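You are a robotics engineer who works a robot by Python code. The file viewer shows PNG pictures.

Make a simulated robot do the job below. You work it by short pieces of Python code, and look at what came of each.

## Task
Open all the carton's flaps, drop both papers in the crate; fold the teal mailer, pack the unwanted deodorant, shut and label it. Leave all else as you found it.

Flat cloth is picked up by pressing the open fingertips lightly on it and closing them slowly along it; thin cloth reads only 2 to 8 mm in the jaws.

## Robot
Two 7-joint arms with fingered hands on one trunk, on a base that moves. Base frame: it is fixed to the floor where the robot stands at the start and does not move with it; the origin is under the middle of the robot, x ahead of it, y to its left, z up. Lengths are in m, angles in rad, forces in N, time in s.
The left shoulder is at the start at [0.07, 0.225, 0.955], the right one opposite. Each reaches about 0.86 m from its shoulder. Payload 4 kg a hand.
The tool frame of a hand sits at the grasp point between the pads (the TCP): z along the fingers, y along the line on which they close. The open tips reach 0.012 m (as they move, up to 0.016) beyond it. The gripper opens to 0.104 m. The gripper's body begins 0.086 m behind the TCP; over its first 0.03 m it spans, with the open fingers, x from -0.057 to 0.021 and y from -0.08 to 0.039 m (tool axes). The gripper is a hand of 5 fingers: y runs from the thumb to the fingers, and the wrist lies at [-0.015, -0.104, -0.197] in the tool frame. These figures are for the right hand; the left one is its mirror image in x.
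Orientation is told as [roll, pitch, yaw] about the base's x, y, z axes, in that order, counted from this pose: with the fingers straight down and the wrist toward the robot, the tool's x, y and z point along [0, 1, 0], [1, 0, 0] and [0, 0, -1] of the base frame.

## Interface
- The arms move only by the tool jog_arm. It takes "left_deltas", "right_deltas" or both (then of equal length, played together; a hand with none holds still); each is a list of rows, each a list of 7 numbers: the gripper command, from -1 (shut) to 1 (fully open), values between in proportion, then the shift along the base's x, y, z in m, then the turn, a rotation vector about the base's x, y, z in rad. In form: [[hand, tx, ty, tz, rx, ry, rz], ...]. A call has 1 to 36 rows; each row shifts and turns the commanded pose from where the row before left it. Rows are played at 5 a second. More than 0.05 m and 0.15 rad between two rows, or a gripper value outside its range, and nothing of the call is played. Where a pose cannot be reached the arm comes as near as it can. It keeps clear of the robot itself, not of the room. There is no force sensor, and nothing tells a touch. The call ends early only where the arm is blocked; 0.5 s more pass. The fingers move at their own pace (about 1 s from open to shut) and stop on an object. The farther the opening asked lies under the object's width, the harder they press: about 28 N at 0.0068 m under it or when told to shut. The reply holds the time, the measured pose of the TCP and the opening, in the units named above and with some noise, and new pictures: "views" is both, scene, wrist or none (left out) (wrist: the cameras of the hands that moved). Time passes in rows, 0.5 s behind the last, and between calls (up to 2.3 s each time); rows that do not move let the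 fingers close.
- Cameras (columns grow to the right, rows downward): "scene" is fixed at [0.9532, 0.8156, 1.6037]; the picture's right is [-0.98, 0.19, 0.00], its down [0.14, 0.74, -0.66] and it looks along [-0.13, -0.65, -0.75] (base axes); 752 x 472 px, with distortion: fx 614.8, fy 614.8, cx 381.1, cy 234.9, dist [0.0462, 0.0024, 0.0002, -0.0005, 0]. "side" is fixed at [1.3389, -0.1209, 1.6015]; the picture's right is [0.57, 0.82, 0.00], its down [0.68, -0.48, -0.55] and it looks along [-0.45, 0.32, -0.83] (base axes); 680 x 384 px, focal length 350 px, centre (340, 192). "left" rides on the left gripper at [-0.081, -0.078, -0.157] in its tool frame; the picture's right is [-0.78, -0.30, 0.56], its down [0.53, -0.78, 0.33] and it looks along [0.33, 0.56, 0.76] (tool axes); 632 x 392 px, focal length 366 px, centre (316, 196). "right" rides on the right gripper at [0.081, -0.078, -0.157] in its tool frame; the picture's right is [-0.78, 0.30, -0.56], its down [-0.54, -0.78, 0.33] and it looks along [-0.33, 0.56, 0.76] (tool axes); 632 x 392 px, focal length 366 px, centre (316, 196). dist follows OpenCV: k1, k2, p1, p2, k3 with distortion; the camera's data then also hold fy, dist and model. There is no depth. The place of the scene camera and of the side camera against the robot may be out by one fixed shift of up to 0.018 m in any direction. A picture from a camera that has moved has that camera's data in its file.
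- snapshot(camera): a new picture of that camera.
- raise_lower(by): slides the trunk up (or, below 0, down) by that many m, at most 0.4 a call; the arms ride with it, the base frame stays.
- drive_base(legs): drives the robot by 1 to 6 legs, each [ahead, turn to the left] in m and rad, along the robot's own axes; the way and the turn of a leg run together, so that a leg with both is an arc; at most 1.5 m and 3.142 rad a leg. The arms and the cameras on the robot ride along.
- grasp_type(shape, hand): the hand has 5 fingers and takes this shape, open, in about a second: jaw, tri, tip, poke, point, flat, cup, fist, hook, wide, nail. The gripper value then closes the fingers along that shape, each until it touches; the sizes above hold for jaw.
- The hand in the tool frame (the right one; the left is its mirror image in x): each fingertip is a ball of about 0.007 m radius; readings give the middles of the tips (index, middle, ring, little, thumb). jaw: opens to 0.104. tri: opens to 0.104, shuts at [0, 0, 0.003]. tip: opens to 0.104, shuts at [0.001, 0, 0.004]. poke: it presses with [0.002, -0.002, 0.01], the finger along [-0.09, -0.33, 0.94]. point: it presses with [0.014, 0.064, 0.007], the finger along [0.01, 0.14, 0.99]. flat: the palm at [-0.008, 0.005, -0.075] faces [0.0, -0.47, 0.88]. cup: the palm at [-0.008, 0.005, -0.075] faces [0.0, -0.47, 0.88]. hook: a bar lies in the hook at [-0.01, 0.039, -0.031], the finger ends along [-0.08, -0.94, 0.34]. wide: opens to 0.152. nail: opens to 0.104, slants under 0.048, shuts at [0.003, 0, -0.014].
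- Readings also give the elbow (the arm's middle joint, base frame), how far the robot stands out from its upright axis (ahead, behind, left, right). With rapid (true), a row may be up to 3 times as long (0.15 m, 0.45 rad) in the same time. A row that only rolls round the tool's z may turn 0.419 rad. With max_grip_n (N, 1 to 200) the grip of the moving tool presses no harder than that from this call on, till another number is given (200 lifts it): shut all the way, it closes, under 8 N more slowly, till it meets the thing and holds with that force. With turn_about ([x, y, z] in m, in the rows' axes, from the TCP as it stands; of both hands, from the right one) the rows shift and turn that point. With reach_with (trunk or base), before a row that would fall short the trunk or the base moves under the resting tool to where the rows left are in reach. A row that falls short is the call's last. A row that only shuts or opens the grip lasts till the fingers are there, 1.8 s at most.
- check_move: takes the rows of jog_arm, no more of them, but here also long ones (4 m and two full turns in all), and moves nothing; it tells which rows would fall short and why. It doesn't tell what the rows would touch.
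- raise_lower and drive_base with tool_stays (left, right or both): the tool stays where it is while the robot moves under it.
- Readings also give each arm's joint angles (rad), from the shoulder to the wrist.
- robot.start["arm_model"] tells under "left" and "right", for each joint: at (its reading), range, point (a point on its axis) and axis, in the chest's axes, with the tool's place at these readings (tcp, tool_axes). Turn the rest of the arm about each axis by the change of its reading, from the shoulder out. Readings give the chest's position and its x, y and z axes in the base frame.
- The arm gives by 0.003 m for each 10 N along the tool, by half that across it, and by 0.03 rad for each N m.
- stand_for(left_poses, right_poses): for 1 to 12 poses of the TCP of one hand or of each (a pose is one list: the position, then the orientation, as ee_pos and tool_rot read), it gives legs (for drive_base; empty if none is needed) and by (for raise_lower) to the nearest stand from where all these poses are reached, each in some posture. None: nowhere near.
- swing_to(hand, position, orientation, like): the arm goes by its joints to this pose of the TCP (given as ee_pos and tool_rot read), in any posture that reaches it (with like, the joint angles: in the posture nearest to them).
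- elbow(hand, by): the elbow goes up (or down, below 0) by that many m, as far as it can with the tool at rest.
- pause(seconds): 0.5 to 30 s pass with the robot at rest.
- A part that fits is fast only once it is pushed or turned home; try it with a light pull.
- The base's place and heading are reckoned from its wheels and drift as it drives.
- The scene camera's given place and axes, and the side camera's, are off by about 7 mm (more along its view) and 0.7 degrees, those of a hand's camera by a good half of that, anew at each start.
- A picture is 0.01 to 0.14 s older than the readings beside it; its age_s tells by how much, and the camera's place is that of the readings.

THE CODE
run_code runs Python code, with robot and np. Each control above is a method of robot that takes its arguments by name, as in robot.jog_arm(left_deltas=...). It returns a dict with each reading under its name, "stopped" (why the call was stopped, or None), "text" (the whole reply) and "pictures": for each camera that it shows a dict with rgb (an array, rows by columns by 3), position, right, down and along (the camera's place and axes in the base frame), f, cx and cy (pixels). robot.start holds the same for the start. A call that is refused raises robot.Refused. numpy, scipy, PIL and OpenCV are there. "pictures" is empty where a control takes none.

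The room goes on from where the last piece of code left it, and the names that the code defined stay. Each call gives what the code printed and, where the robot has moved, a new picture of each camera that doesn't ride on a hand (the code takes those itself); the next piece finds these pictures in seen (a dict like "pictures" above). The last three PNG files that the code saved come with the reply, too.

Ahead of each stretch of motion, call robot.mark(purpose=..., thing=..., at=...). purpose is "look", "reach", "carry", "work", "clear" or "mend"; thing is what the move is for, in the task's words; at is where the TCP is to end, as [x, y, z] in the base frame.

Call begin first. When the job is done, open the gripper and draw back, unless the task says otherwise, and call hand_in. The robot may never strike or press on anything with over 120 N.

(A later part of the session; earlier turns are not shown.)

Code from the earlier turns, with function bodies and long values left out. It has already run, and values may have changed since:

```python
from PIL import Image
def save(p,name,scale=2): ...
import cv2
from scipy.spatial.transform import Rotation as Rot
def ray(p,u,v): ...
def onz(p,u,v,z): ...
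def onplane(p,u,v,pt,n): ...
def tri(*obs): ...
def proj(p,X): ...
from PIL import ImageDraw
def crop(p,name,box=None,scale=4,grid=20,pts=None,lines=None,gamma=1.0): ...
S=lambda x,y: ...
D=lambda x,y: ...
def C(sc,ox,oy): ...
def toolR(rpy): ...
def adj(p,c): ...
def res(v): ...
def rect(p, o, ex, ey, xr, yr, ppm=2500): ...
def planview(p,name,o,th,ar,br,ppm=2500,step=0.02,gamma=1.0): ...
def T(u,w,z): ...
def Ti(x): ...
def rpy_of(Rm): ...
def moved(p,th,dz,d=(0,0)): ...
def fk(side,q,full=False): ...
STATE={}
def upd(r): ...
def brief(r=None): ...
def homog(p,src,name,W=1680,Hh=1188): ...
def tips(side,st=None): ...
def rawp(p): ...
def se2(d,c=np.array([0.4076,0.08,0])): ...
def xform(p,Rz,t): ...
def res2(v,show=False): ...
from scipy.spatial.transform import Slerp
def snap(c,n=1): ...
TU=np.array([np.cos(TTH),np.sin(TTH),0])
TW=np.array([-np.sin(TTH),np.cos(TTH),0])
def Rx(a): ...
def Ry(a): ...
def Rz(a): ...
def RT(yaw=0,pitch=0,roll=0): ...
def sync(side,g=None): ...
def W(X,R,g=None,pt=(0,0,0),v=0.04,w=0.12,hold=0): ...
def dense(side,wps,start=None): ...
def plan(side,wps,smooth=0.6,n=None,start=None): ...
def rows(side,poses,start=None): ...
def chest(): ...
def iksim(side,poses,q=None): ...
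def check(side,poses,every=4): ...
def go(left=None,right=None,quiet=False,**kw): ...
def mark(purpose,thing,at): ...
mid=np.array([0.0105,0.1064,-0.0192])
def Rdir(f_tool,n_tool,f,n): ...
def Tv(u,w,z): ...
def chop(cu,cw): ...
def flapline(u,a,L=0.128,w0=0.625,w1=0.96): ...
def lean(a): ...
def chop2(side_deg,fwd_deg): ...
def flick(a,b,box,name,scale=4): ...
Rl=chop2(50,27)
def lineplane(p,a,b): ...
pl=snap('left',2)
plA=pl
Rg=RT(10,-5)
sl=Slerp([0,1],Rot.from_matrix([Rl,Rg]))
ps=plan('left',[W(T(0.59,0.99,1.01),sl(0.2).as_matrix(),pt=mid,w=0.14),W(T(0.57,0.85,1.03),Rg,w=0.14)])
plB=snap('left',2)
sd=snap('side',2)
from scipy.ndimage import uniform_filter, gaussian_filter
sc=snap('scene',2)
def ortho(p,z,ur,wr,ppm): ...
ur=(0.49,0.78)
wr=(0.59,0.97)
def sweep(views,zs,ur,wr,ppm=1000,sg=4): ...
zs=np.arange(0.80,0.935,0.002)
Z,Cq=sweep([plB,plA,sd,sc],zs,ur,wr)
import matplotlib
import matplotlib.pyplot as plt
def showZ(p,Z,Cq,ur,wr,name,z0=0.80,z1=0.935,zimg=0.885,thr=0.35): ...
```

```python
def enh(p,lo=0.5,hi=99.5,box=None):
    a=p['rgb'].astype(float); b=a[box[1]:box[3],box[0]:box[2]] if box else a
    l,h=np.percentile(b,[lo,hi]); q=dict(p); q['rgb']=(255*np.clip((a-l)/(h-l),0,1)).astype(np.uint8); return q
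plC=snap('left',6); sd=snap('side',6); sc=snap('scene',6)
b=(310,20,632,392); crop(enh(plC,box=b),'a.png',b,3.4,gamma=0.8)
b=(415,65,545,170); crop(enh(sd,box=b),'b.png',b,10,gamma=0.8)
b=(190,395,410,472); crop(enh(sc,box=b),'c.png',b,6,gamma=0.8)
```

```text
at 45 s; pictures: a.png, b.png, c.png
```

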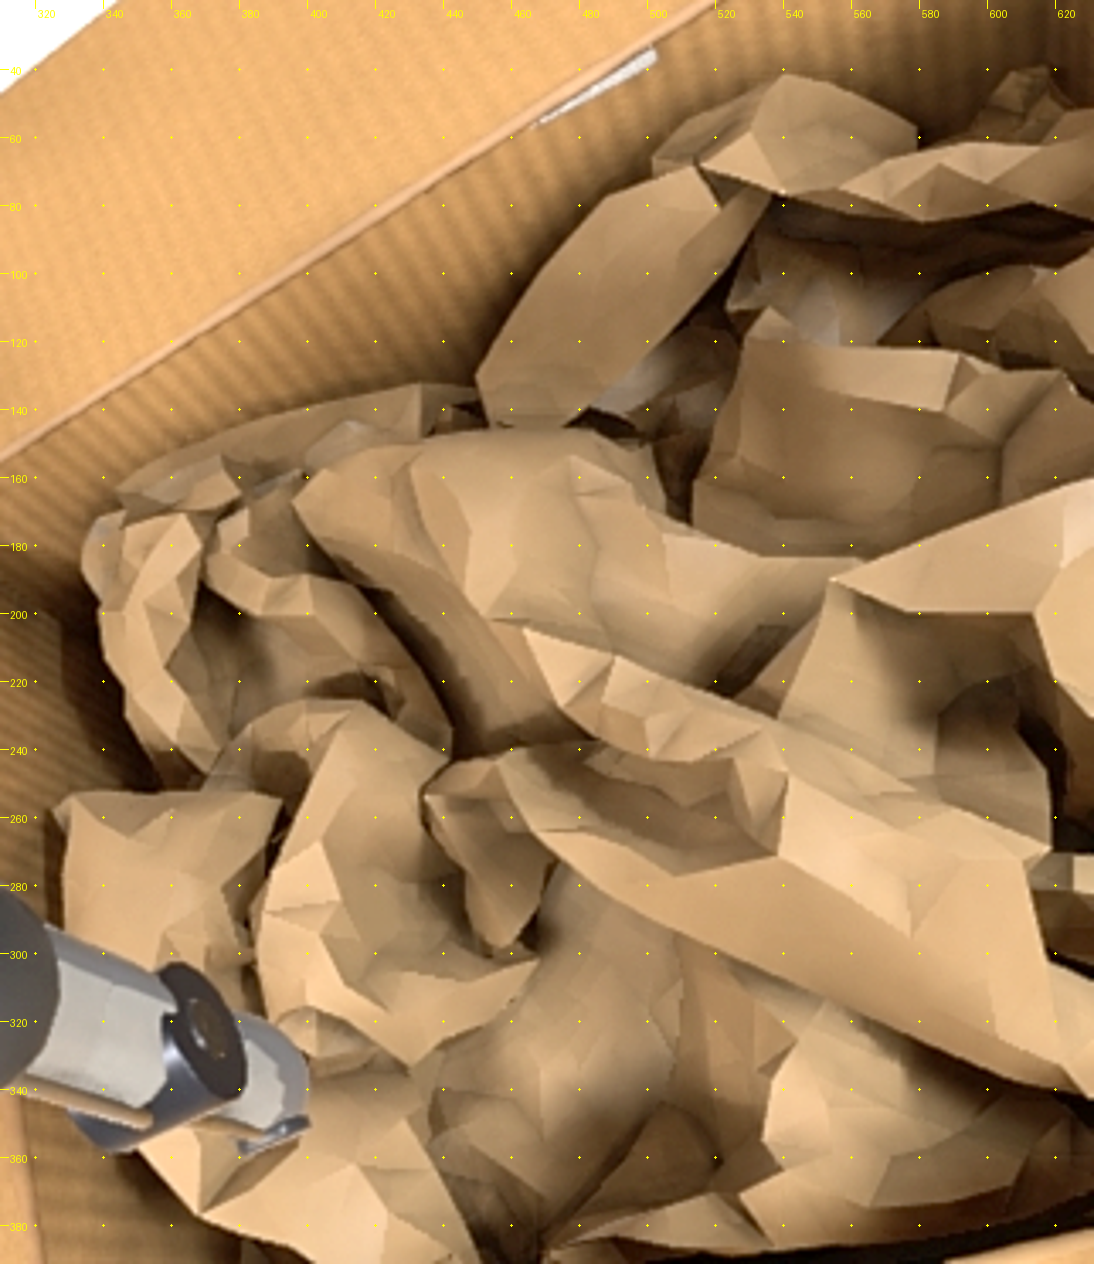

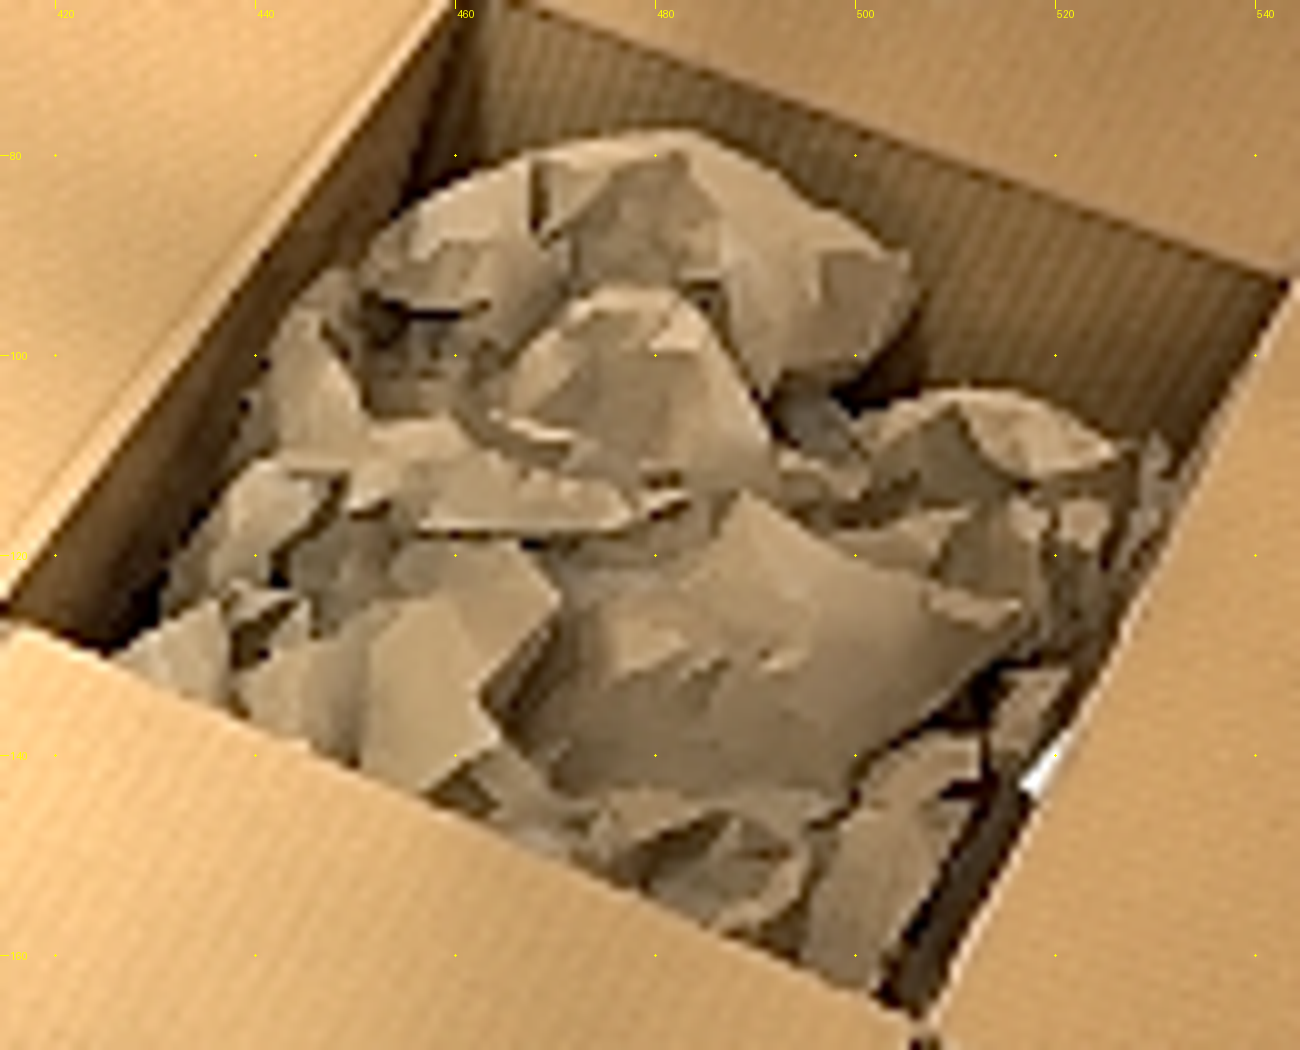

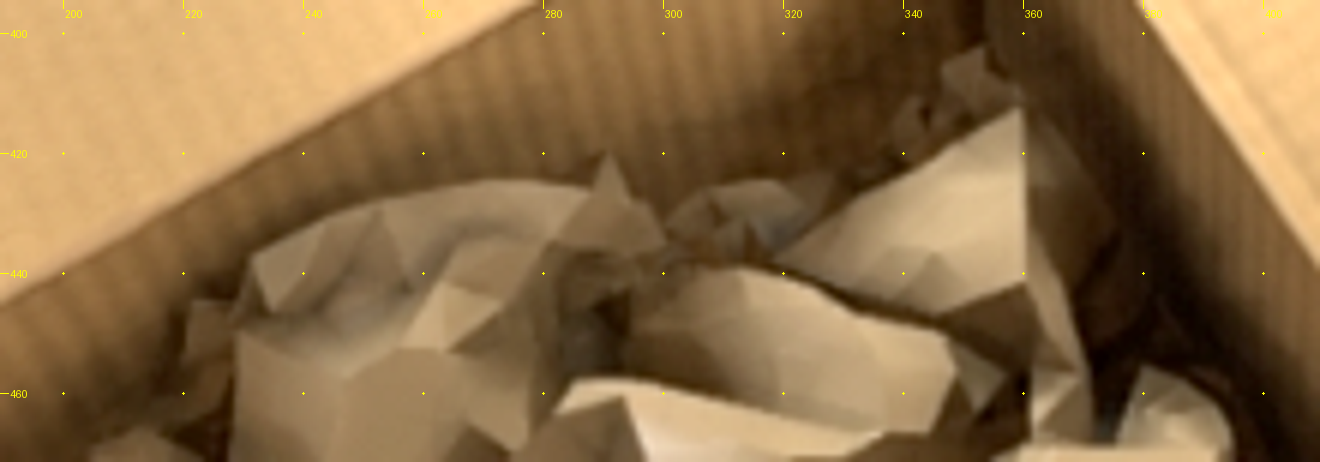

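```python
for n,a,b in [('peak',(554,190),(470,124)),('ridge tip',(464,205),(483,114)),('far tip',(396,170),(516,125)),('a',(478,153),(488.5,113.5)),('a2',(464,205),(488.5,113.5)),('ridge tip2',(433,253),(483,114)),('ridge tip3',(455,242),(483,114)),('left tip',(326,259),(505,90)),('b',(528,122),(490,131)),('c',(450,130),(511,138))]:
    x,e=tri((plC,*a),(sd,*b)); print(n,Ti(x),np.round(e,4))
Z,Cq=sweep([plC,sd],zs,ur,wr,sg=6)
showZ(sd,Z,Cq,ur,wr,'a.png',thr=0.3)
showZ(plC,Z,Cq,ur,wr,'b.png',thr=0.3)
```

```text
peak [0.6201 0.7263 0.9007] [0.0006 0.0006]
ridge tip [0.6323 0.7844 0.9024] [0.0023 0.0023]
far tip [0.7187 0.84   0.8682] [0.0001 0.0001]
a [0.6497 0.758  0.9348] [0.0028 0.0028]
a2 [0.639  0.7882 0.9028] [0.0048 0.0048]
ridge tip2 [0.6226 0.831  0.8606] [0.0002 0.0002]
ridge tip3 [0.6228 0.8088 0.8762] [0.0042 0.0042]
left tip [0.6368 0.9215 0.8984] [0.0001 0.0001]
b [0.6752 0.7208 0.913 ] [0.0012 0.0012]
c [0.7285 0.7755 0.8756] [0.0005 0.0005]
at 45 s; pictures: a.png, b.png
```

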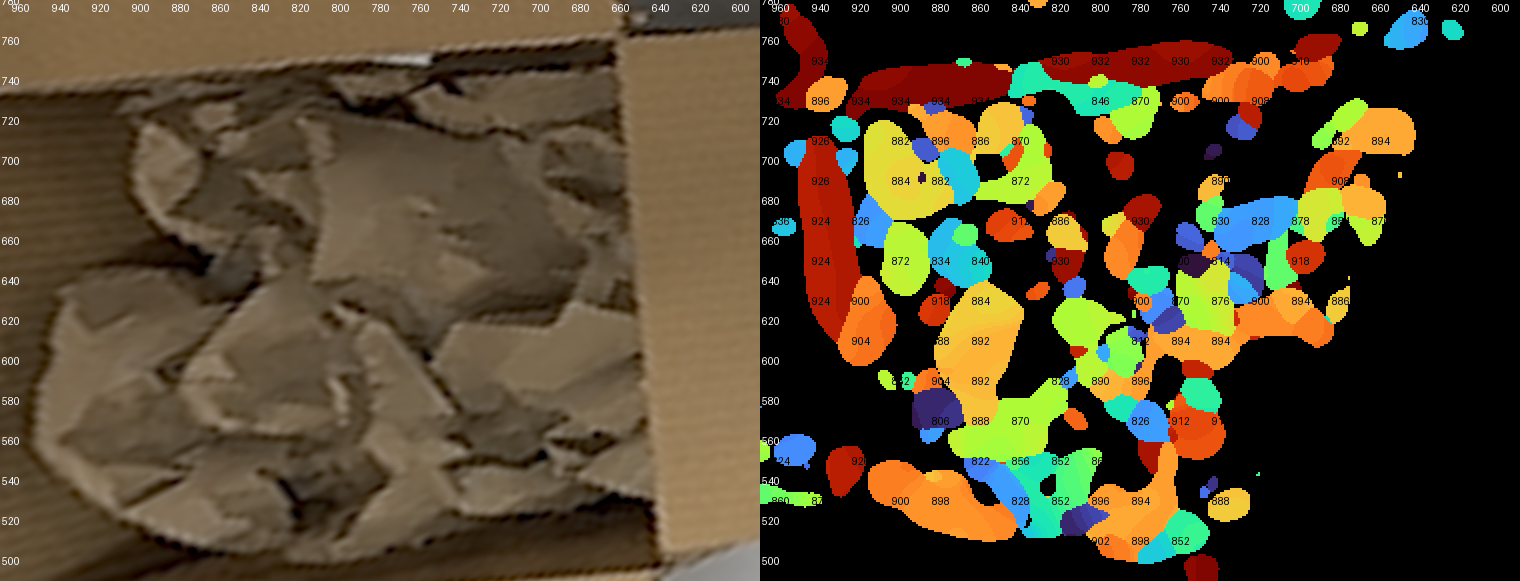

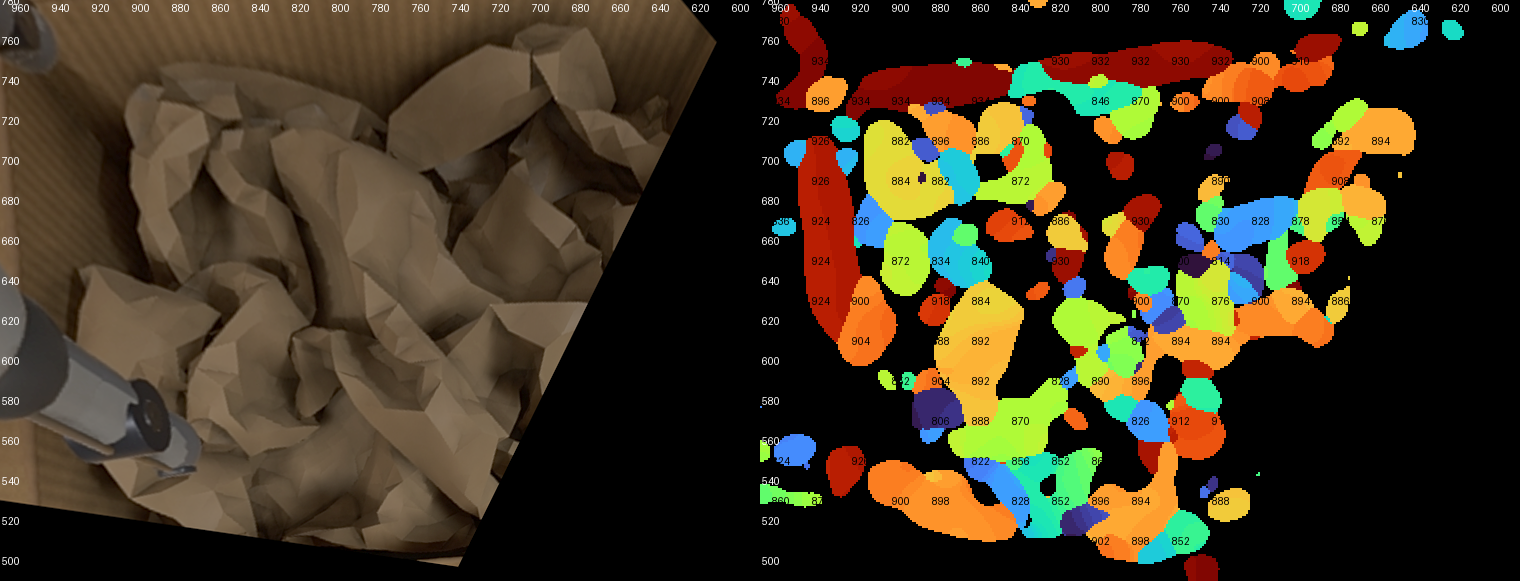

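```python
Rp=RT(-32,0)
ps=plan('left',[W(T(0.603,0.777,0.94),Rp,g=0.85),W(T(0.605,0.775,0.882),Rp,v=0.018)]); check('left',ps)
mark('reach',"the first paper",ps[-1][0]); go(left=ps)
print(STATE['left_fingertips'])
sd6=snap('side',2); pl=snap('left',2)
flick(sd,sd6,(400,40,560,190),'a.png',7); crop(pl,'b.png',None,2,gamma=0.6)
```

```text
0 tcp [0.571 0.849 1.028] elbow [0.162 0.932 1.295] wrist [0.449 0.844 1.216] q [ 0.99  1.49 -1.25  1.63  0.98 -0.73  0.81] err 0.0001
4 tcp [0.59  0.806 0.976] elbow [0.198 0.913 1.267] wrist [0.486 0.848 1.169] q [ 0.98  1.34 -1.29  1.41  1.45 -0.58  0.04] err 0.0001
8 tcp [0.604 0.776 0.913] elbow [0.236 0.879 1.225] wrist [0.523 0.844 1.111] q [ 0.91  1.14 -1.25  1.13  1.83 -0.62 -0.61] err 0.0000
11 tcp [0.605 0.775 0.882] elbow [0.242 0.867 1.208] wrist [0.524 0.843 1.079] q [ 0.86  1.08 -1.23  1.04  1.88 -0.59 -0.7 ] err 0.0000
12 rows; every row is in reach
left fingertips at the last pose, as now bent (base frame): [[1.0, 0.597, 0.878], [1.009, 0.612, 0.878], [1.016, 0.628, 0.883], [1.018, 0.644, 0.904], [0.893, 0.625, 0.879]]
left at T [0.6042 0.7749 0.8823] err mm [-0.7 -0.3  0.3] rot err [-0.001 -0.002  0.004] gap 0.0929 elbow [0.246 0.867 1.214] q [0.909, 1.093, -1.319, 1.042, 1.943, -0.565, -0.716]
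t 47.6 chest z 1.3138
[[-0.0057, 0.0553, 0.0028], [0.0107, 0.0556, 0.0047], [0.0272, 0.0557, 0.0011], [0.0423, 0.0542, -0.018], [0.0007, -0.0567, 0.0022]]
at 48 s; pictures: scene, side, a.png, b.png
```

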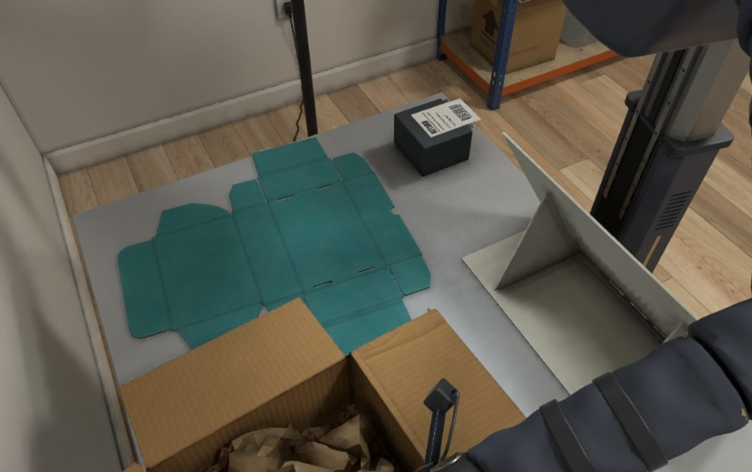

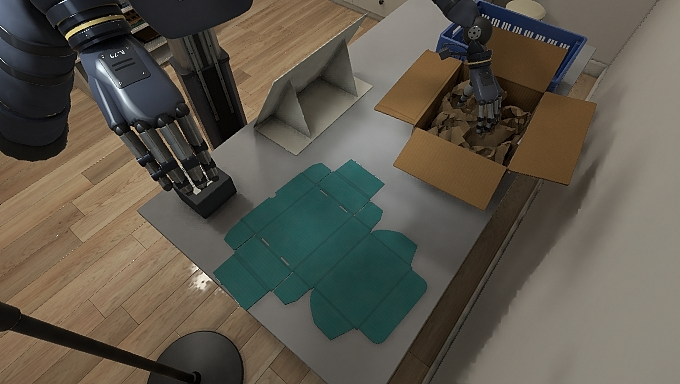

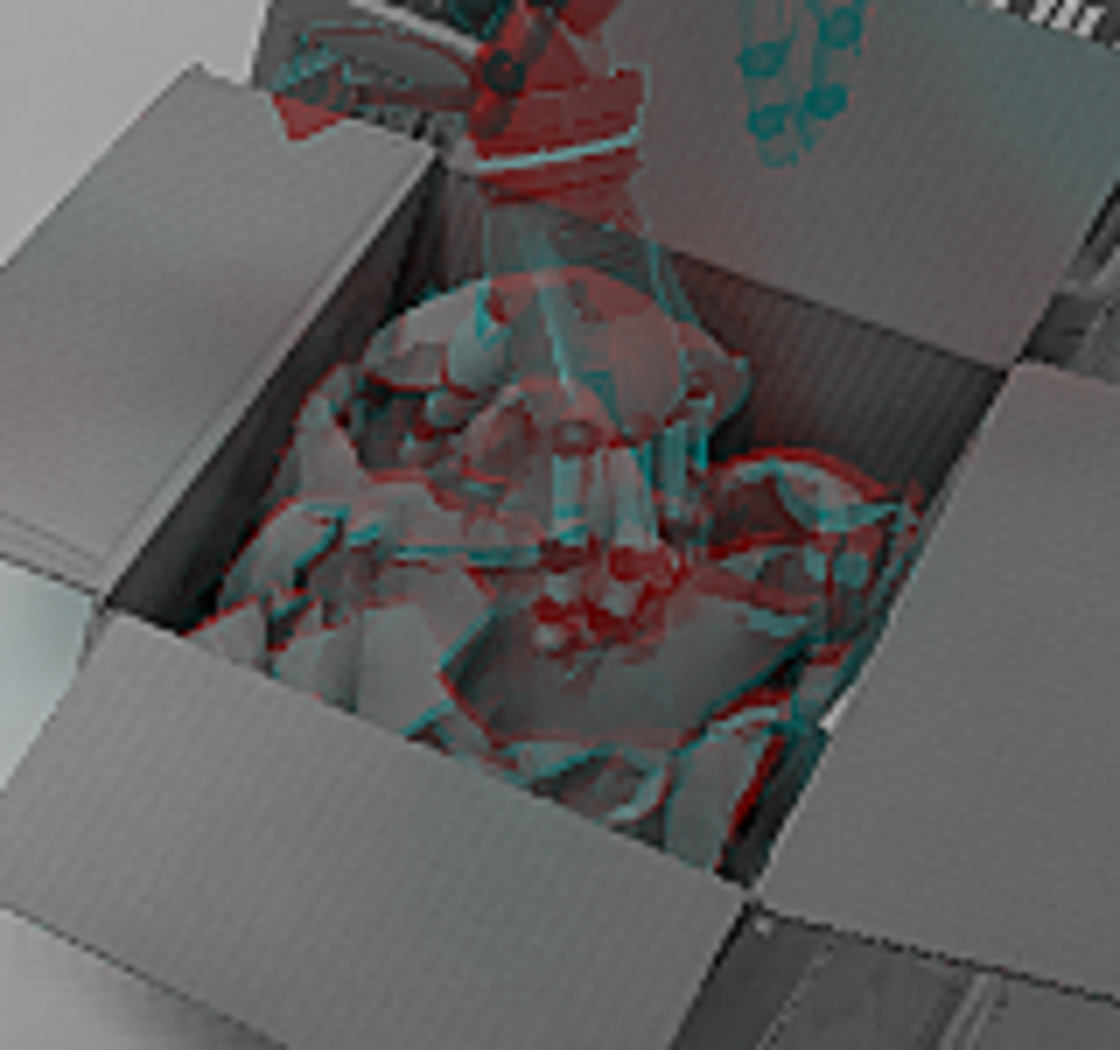

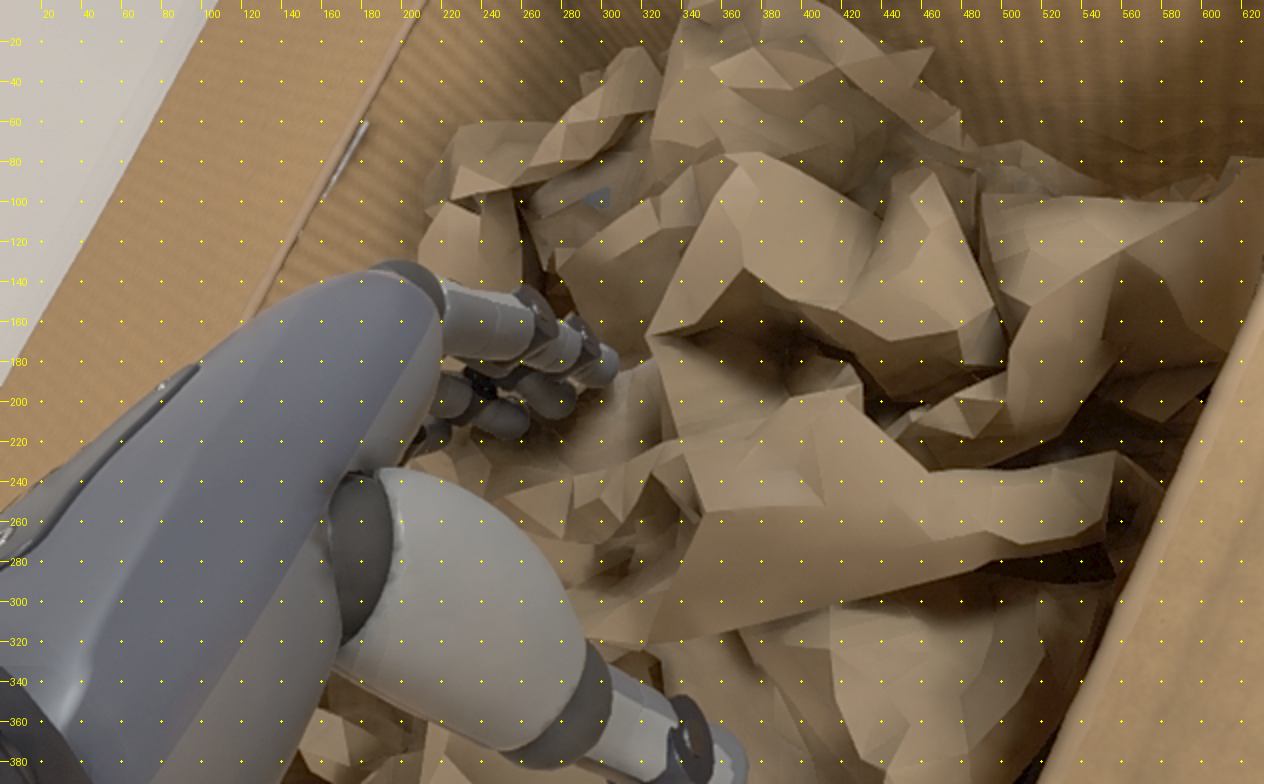

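```python
X=T(0.605,0.775,0.868)
ps=plan('left',[W(X,Rp,v=0.01)],smooth=0.3)+[(X,Rp,-1.0)]*2
go(left=ps,max_grip_n=15)
print(STATE['left_fingertips'])
sd7=snap('side',2); pl=snap('left',2)
flick(sd6,sd7,(400,40,560,190),'a.png',6); crop(pl,'b.png',None,2,gamma=0.6)
```

```text
left at T [0.605  0.7755 0.8683] err mm [-0.1  0.5  0.3] rot err [-0.001 -0.002  0.004] gap 0.0592 elbow [0.245 0.862 1.206] q [0.881, 1.059, -1.3, 0.993, 1.965, -0.56, -0.763]
t 50.6 chest z 1.3138
[[-0.0061, 0.0292, 0.004], [0.0098, 0.0378, 0.0037], [0.0268, 0.0357, 0.0], [0.0435, 0.0548, -0.0185], [-0.0007, -0.0395, 0.0031]]
at 51 s; pictures: scene, side, a.png, b.png
```

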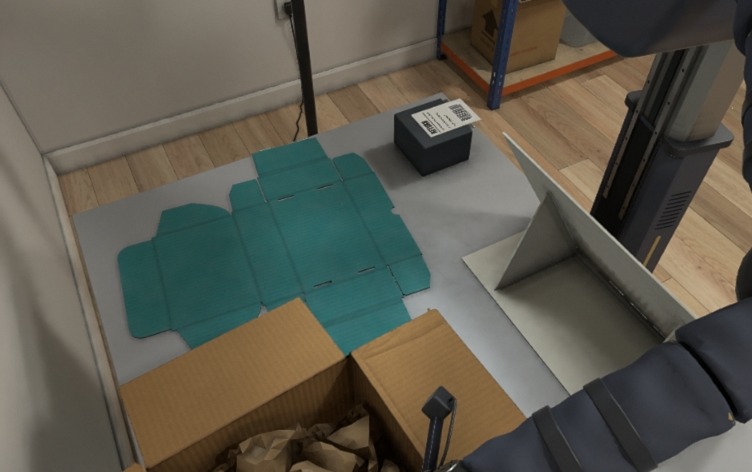

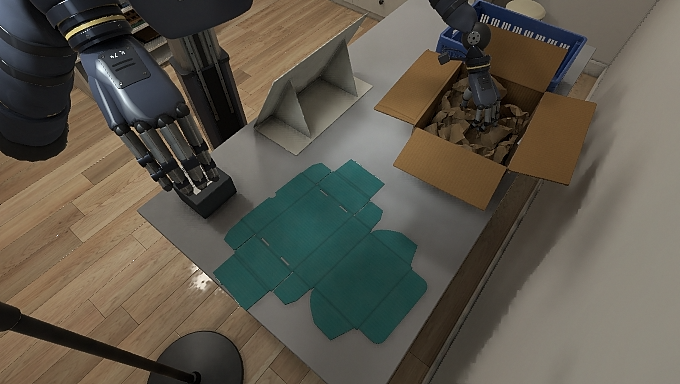

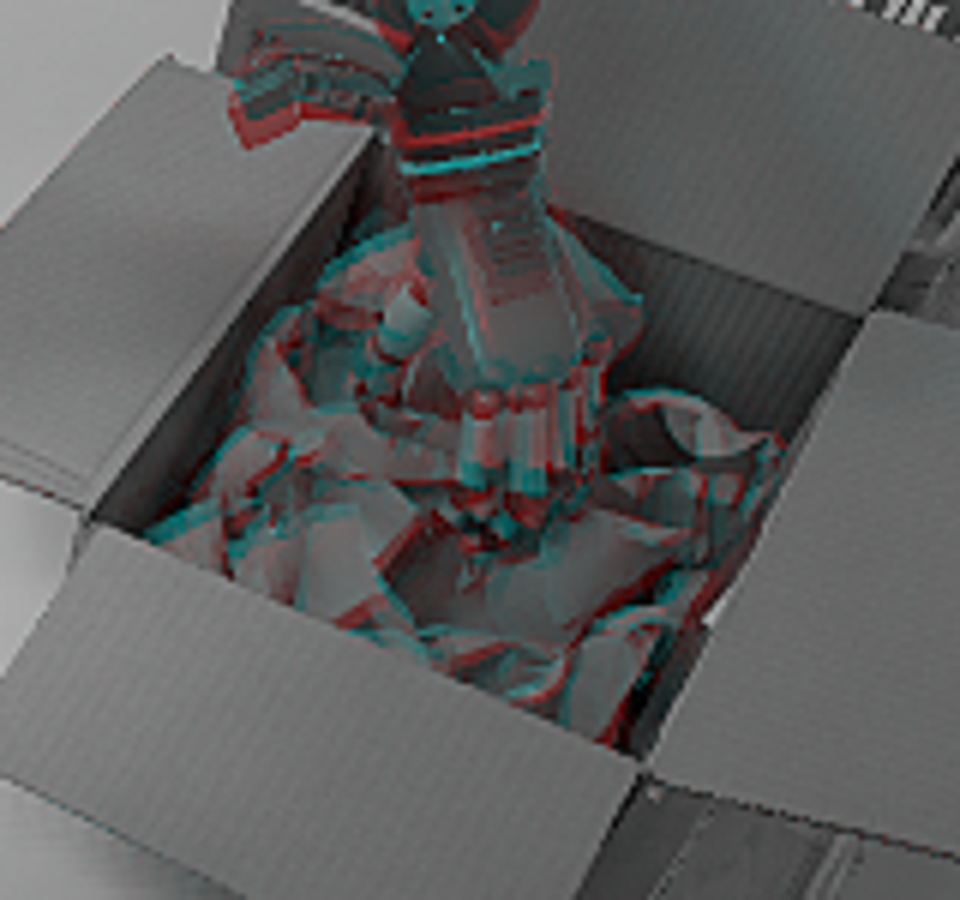

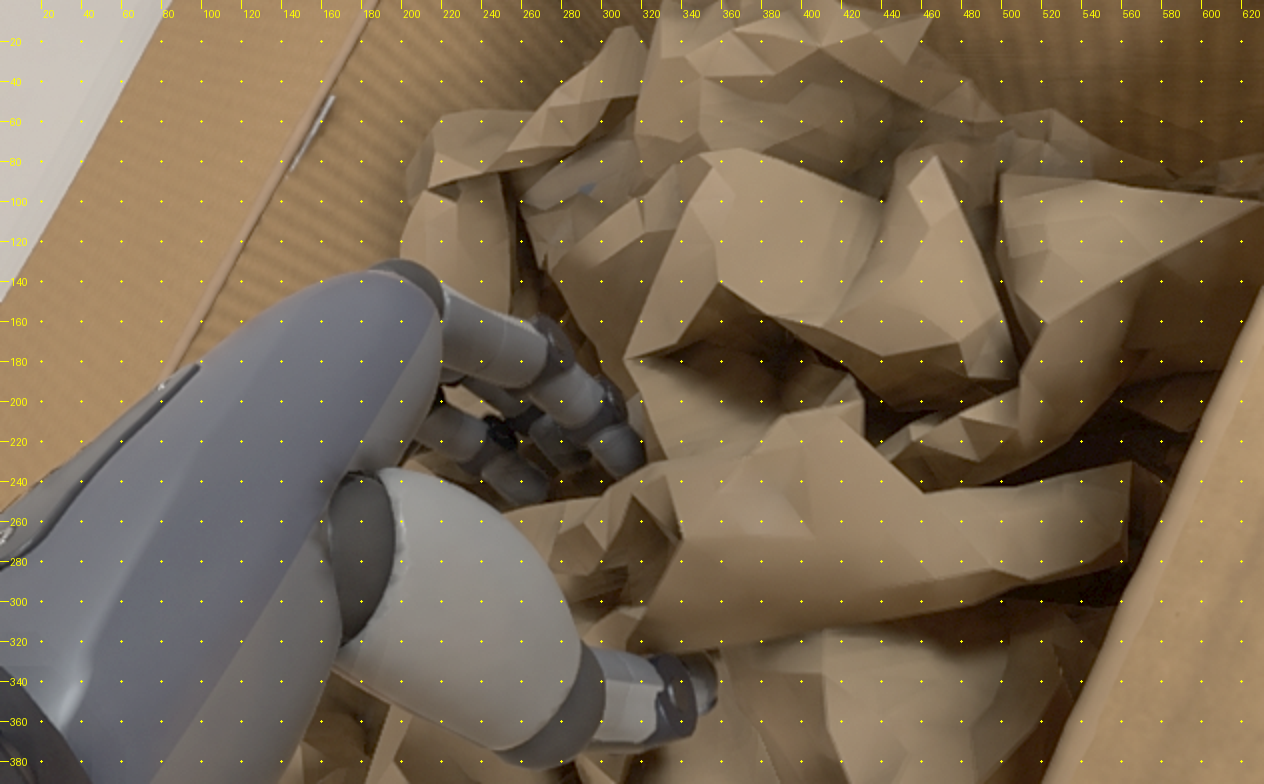

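```python
ps=plan('left',[W(T(0.605,0.775,0.90),Rp,v=0.012),W(T(0.60,0.775,1.0),Rp,v=0.028)])
mark('carry',"the first paper",ps[-1][0]); go(left=ps)
print(STATE['left_fingertips'])
sd=snap('side',2); pl=snap('left',2)
crop(sd,'a.png',(360,0,620,230),5,gamma=0.7); crop(pl,'b.png',None,2,gamma=0.6)
```

```text
left at T [0.5985 0.7769 1.0003] err mm [-1.9  1.4  0.3] rot err [-0.001 -0.001  0.006] gap 0.0105 elbow [0.219 0.9   1.263] q [1.105, 1.267, -1.318, 1.295, 1.766, -0.745, -0.454]
t 53.6 chest z 1.3152
[[-0.0078, -0.0051, 0.0012], [0.0094, -0.0017, 0.0023], [0.0284, 0.001, 0.0011], [0.0433, 0.0539, -0.0178], [-0.0017, -0.0244, 0.0021]]
at 54 s; pictures: scene, side, a.png, b.png
```

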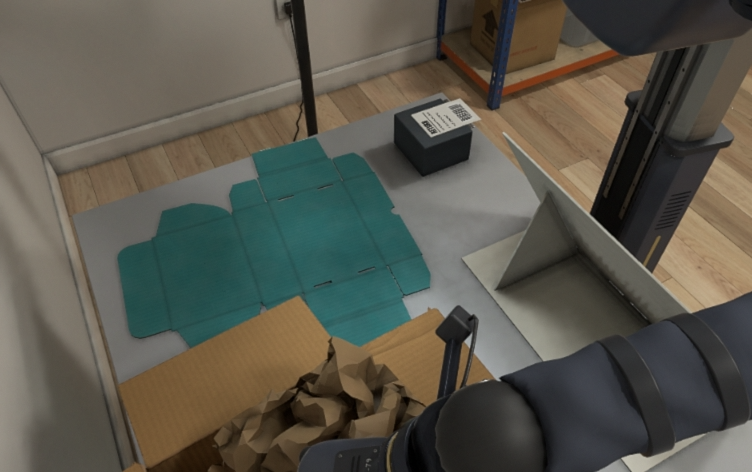

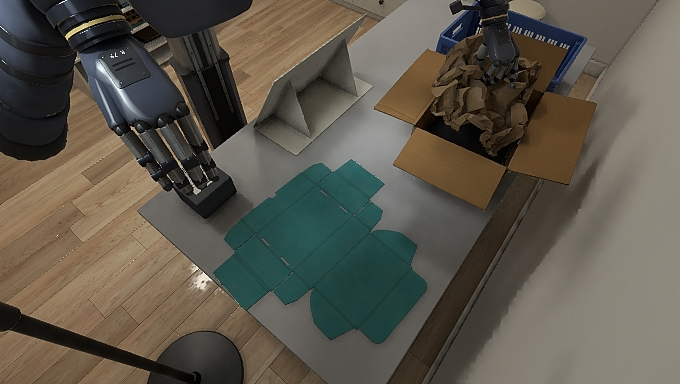

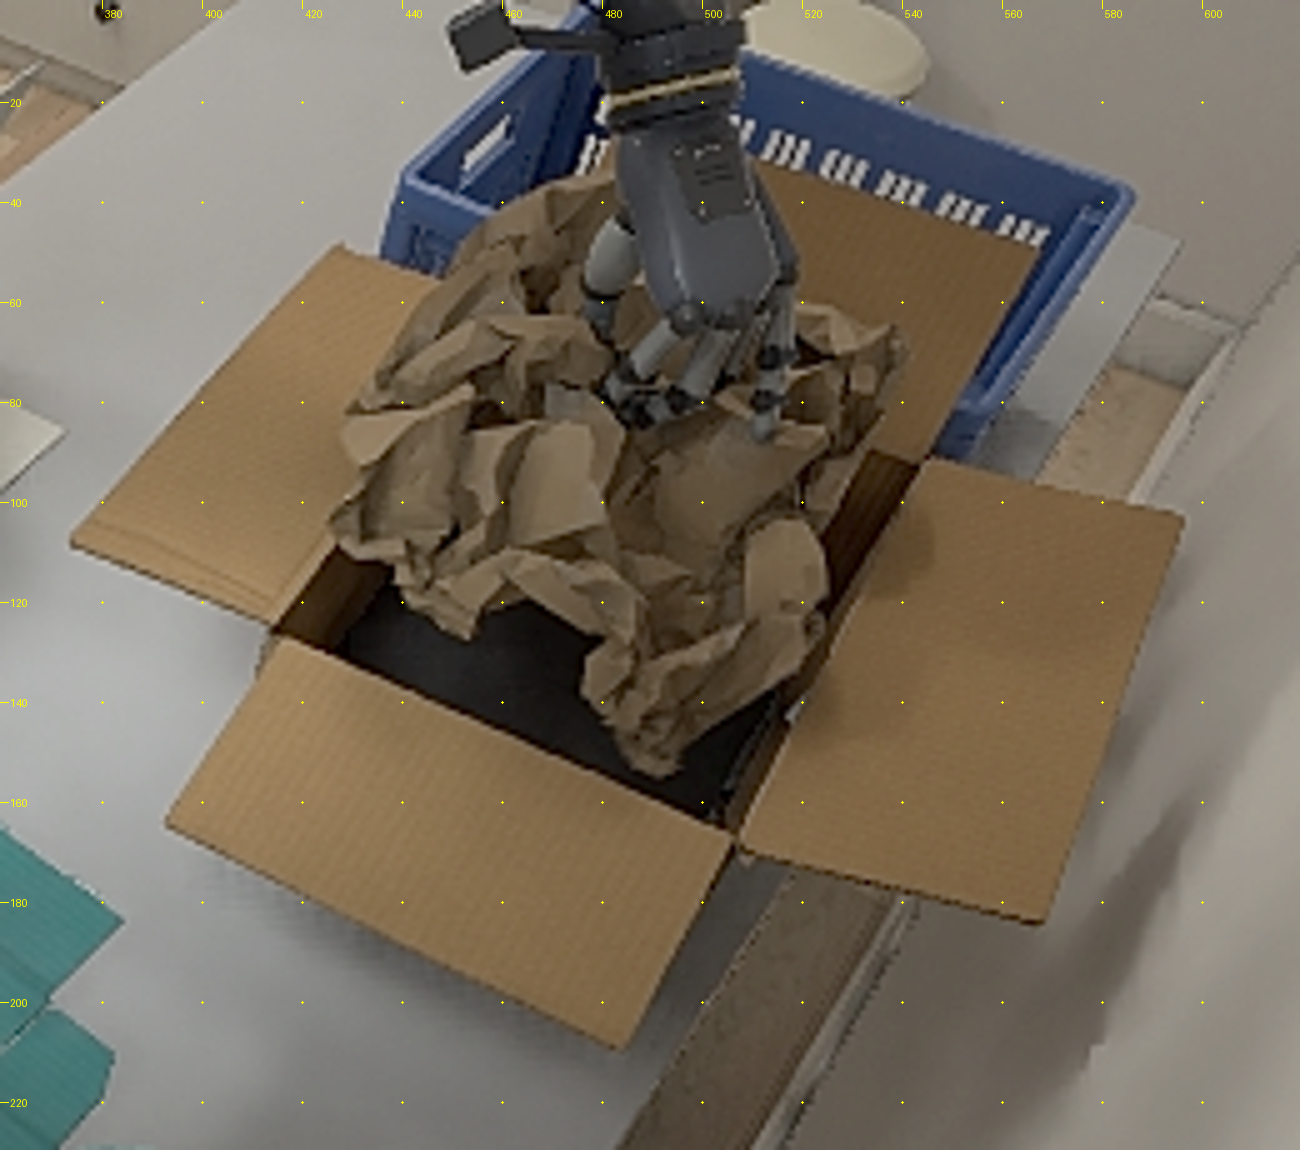

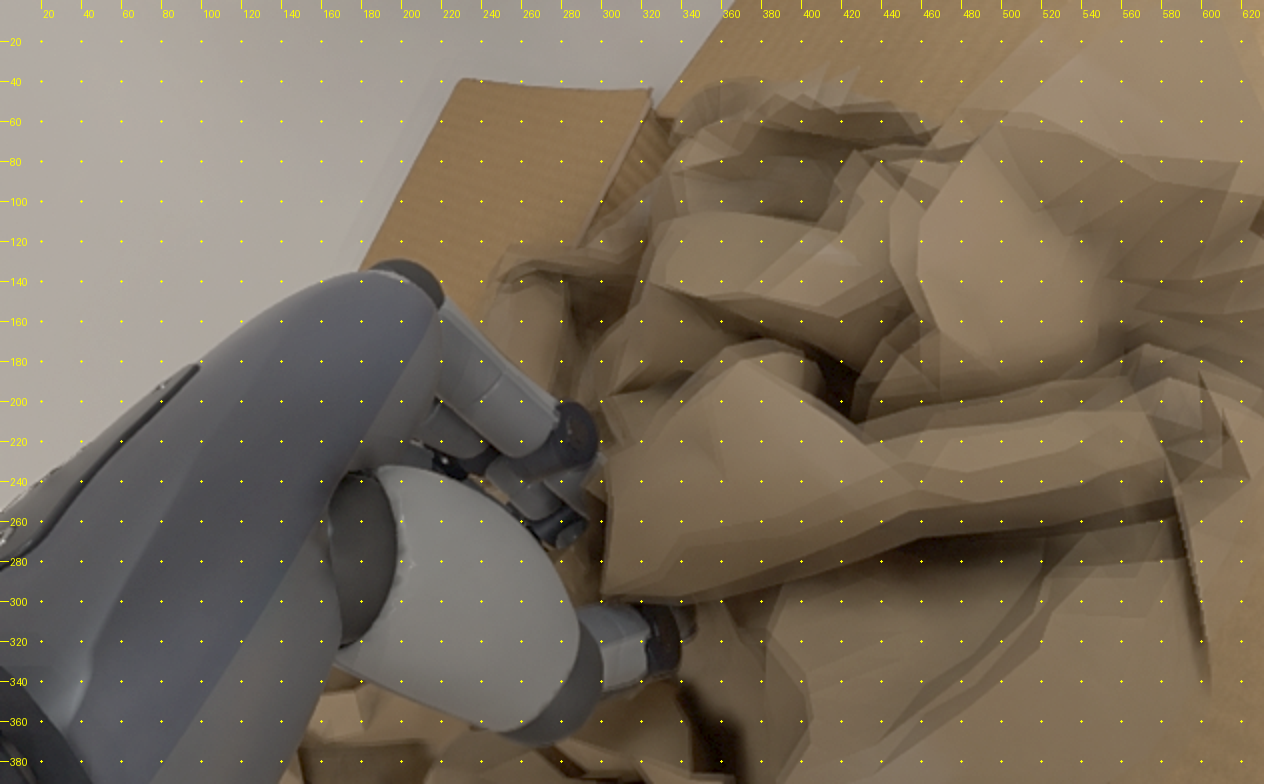

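```python
wps=[W(T(0.585,0.80,1.11),RT(-22,-2),v=0.035),W(T(0.55,0.98,1.14),RT(20,-8),w=0.13),W(T(0.53,1.16,1.09),RT(55,-15),w=0.13),W(T(0.53,1.165,0.95),RT(58,-18),v=0.03)]
ps=plan('left',wps); check('left',ps)
sd=snap('side',1); crop(sd,'a.png',(360,0,620,230),4,gamma=0.7,lines=[[T(0.35,1.03,0.91),T(0.748,1.036,0.91),T(0.745,1.335,0.91),T(0.347,1.33,0.91),T(0.35,1.03,0.91)]])
```

```text
0 tcp [0.599 0.776 1.004] elbow [0.22  0.9   1.268] wrist [0.518 0.844 1.201] q [ 1.11  1.27 -1.32  1.31  1.75 -0.75 -0.44] err 0.0000
4 tcp [0.582 0.817 1.111] elbow [0.174 0.927 1.304] wrist [0.479 0.866 1.304] q [ 1.27  1.46 -1.27  1.5   1.58 -0.88 -0.07] err 0.0000
8 tcp [0.558 0.941 1.134] elbow [0.12  0.944 1.321] wrist [0.43  0.931 1.317] q [ 1.26  1.64 -1.28  1.52  1.31 -0.84  0.41] err 0.0000
12 tcp [0.539 1.083 1.111] elbow [0.117 0.945 1.321] wrist [0.42  1.001 1.283] q [ 1.21  1.65 -1.35  1.31  1.   -0.79  0.88] err 0.0000
16 tcp [0.53  1.162 1.033] elbow [0.159 0.932 1.296] wrist [0.431 1.041 1.193] q [ 1.08  1.5  -1.48  0.99  0.8  -0.65  1.29] err 0.0000
20 tcp [0.53  1.165 0.95 ] elbow [0.192 0.914 1.258] wrist [0.432 1.037 1.105] q [ 0.93  1.34 -1.56  0.81  0.66 -0.51  1.6 ] err 0.0000
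21 rows; every row is in reach
left fingertips at the last pose, as now bent (base frame): [[0.766, 0.967, 0.947], [0.752, 0.97, 0.947], [0.737, 0.977, 0.949], [0.734, 1.021, 0.979], [0.76, 0.953, 0.942]]
at 54 s; pictures: scene, side, a.png
```

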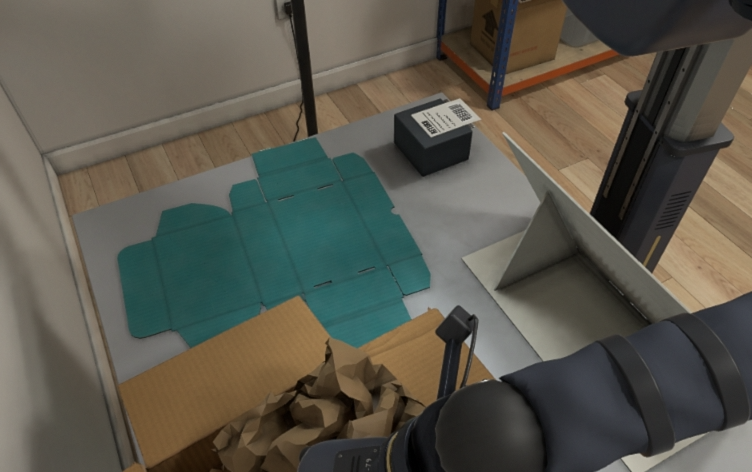

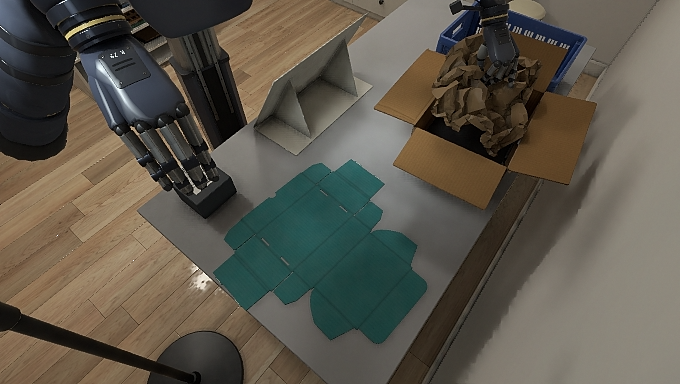

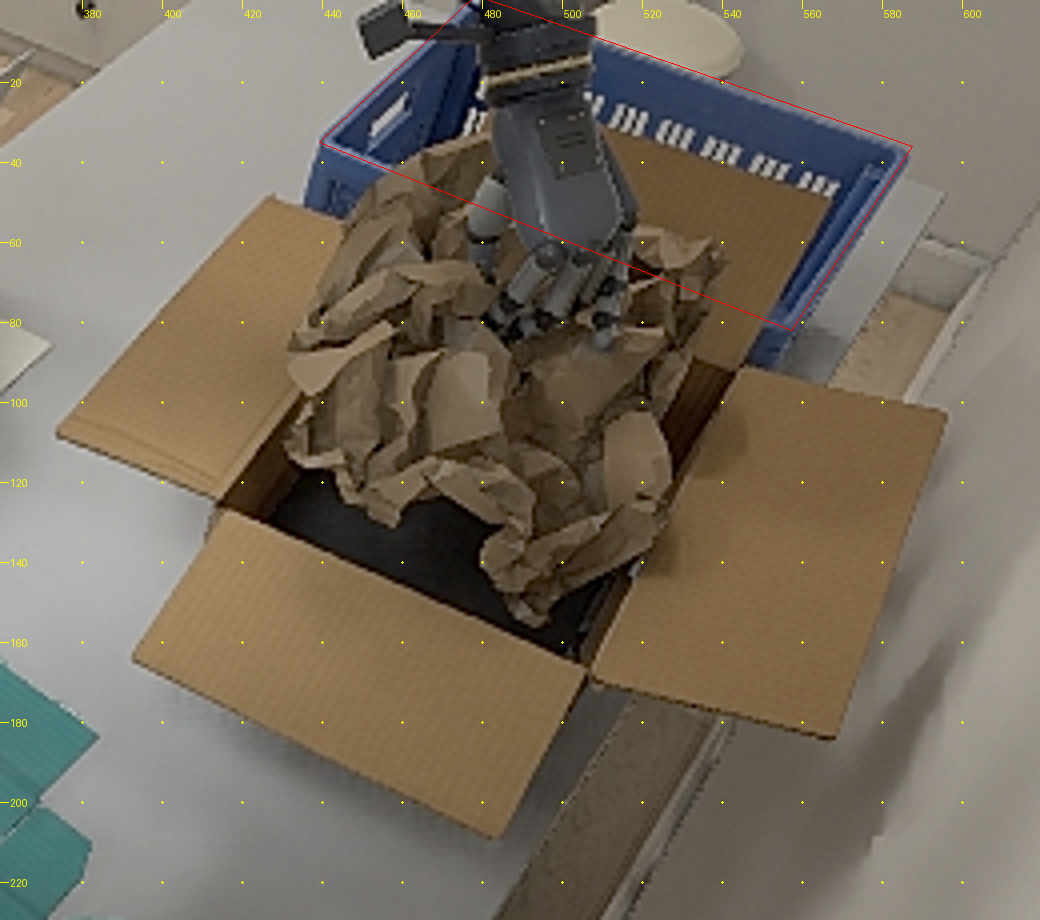

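```python
wps=[W(T(0.585,0.80,1.11),RT(-22,-2),v=0.035),W(T(0.55,0.98,1.14),RT(20,-8),w=0.13),W(T(0.535,1.15,1.10),RT(53,-13),w=0.13),W(T(0.535,1.162,1.03),RT(58,-15),v=0.03)]
ps=plan('left',wps); mark('carry',"the first paper",T(0.535,1.162,0.93)); go(left=ps)
sd=snap('side',1); pl=snap('left',1)
CR=[T(0.35,1.03,0.91),T(0.748,1.036,0.91),T(0.745,1.335,0.91),T(0.347,1.33,0.91),T(0.35,1.03,0.91)]
crop(sd,'a.png',(360,0,620,230),5,gamma=0.7); crop(pl,'b.png',None,2,gamma=0.6)
```

```text
left at T [0.5342 1.1629 1.0297] err mm [-1.1  0.7 -0.3] rot err [-0.002  0.004 -0.002] gap 0.0038 elbow [0.169 0.927 1.29 ] q [1.005, 1.457, -1.367, 0.937, 0.836, -0.682, 1.237]
t 58.7 chest z 1.3166
at 59 s; pictures: scene, side, a.png, b.png
```

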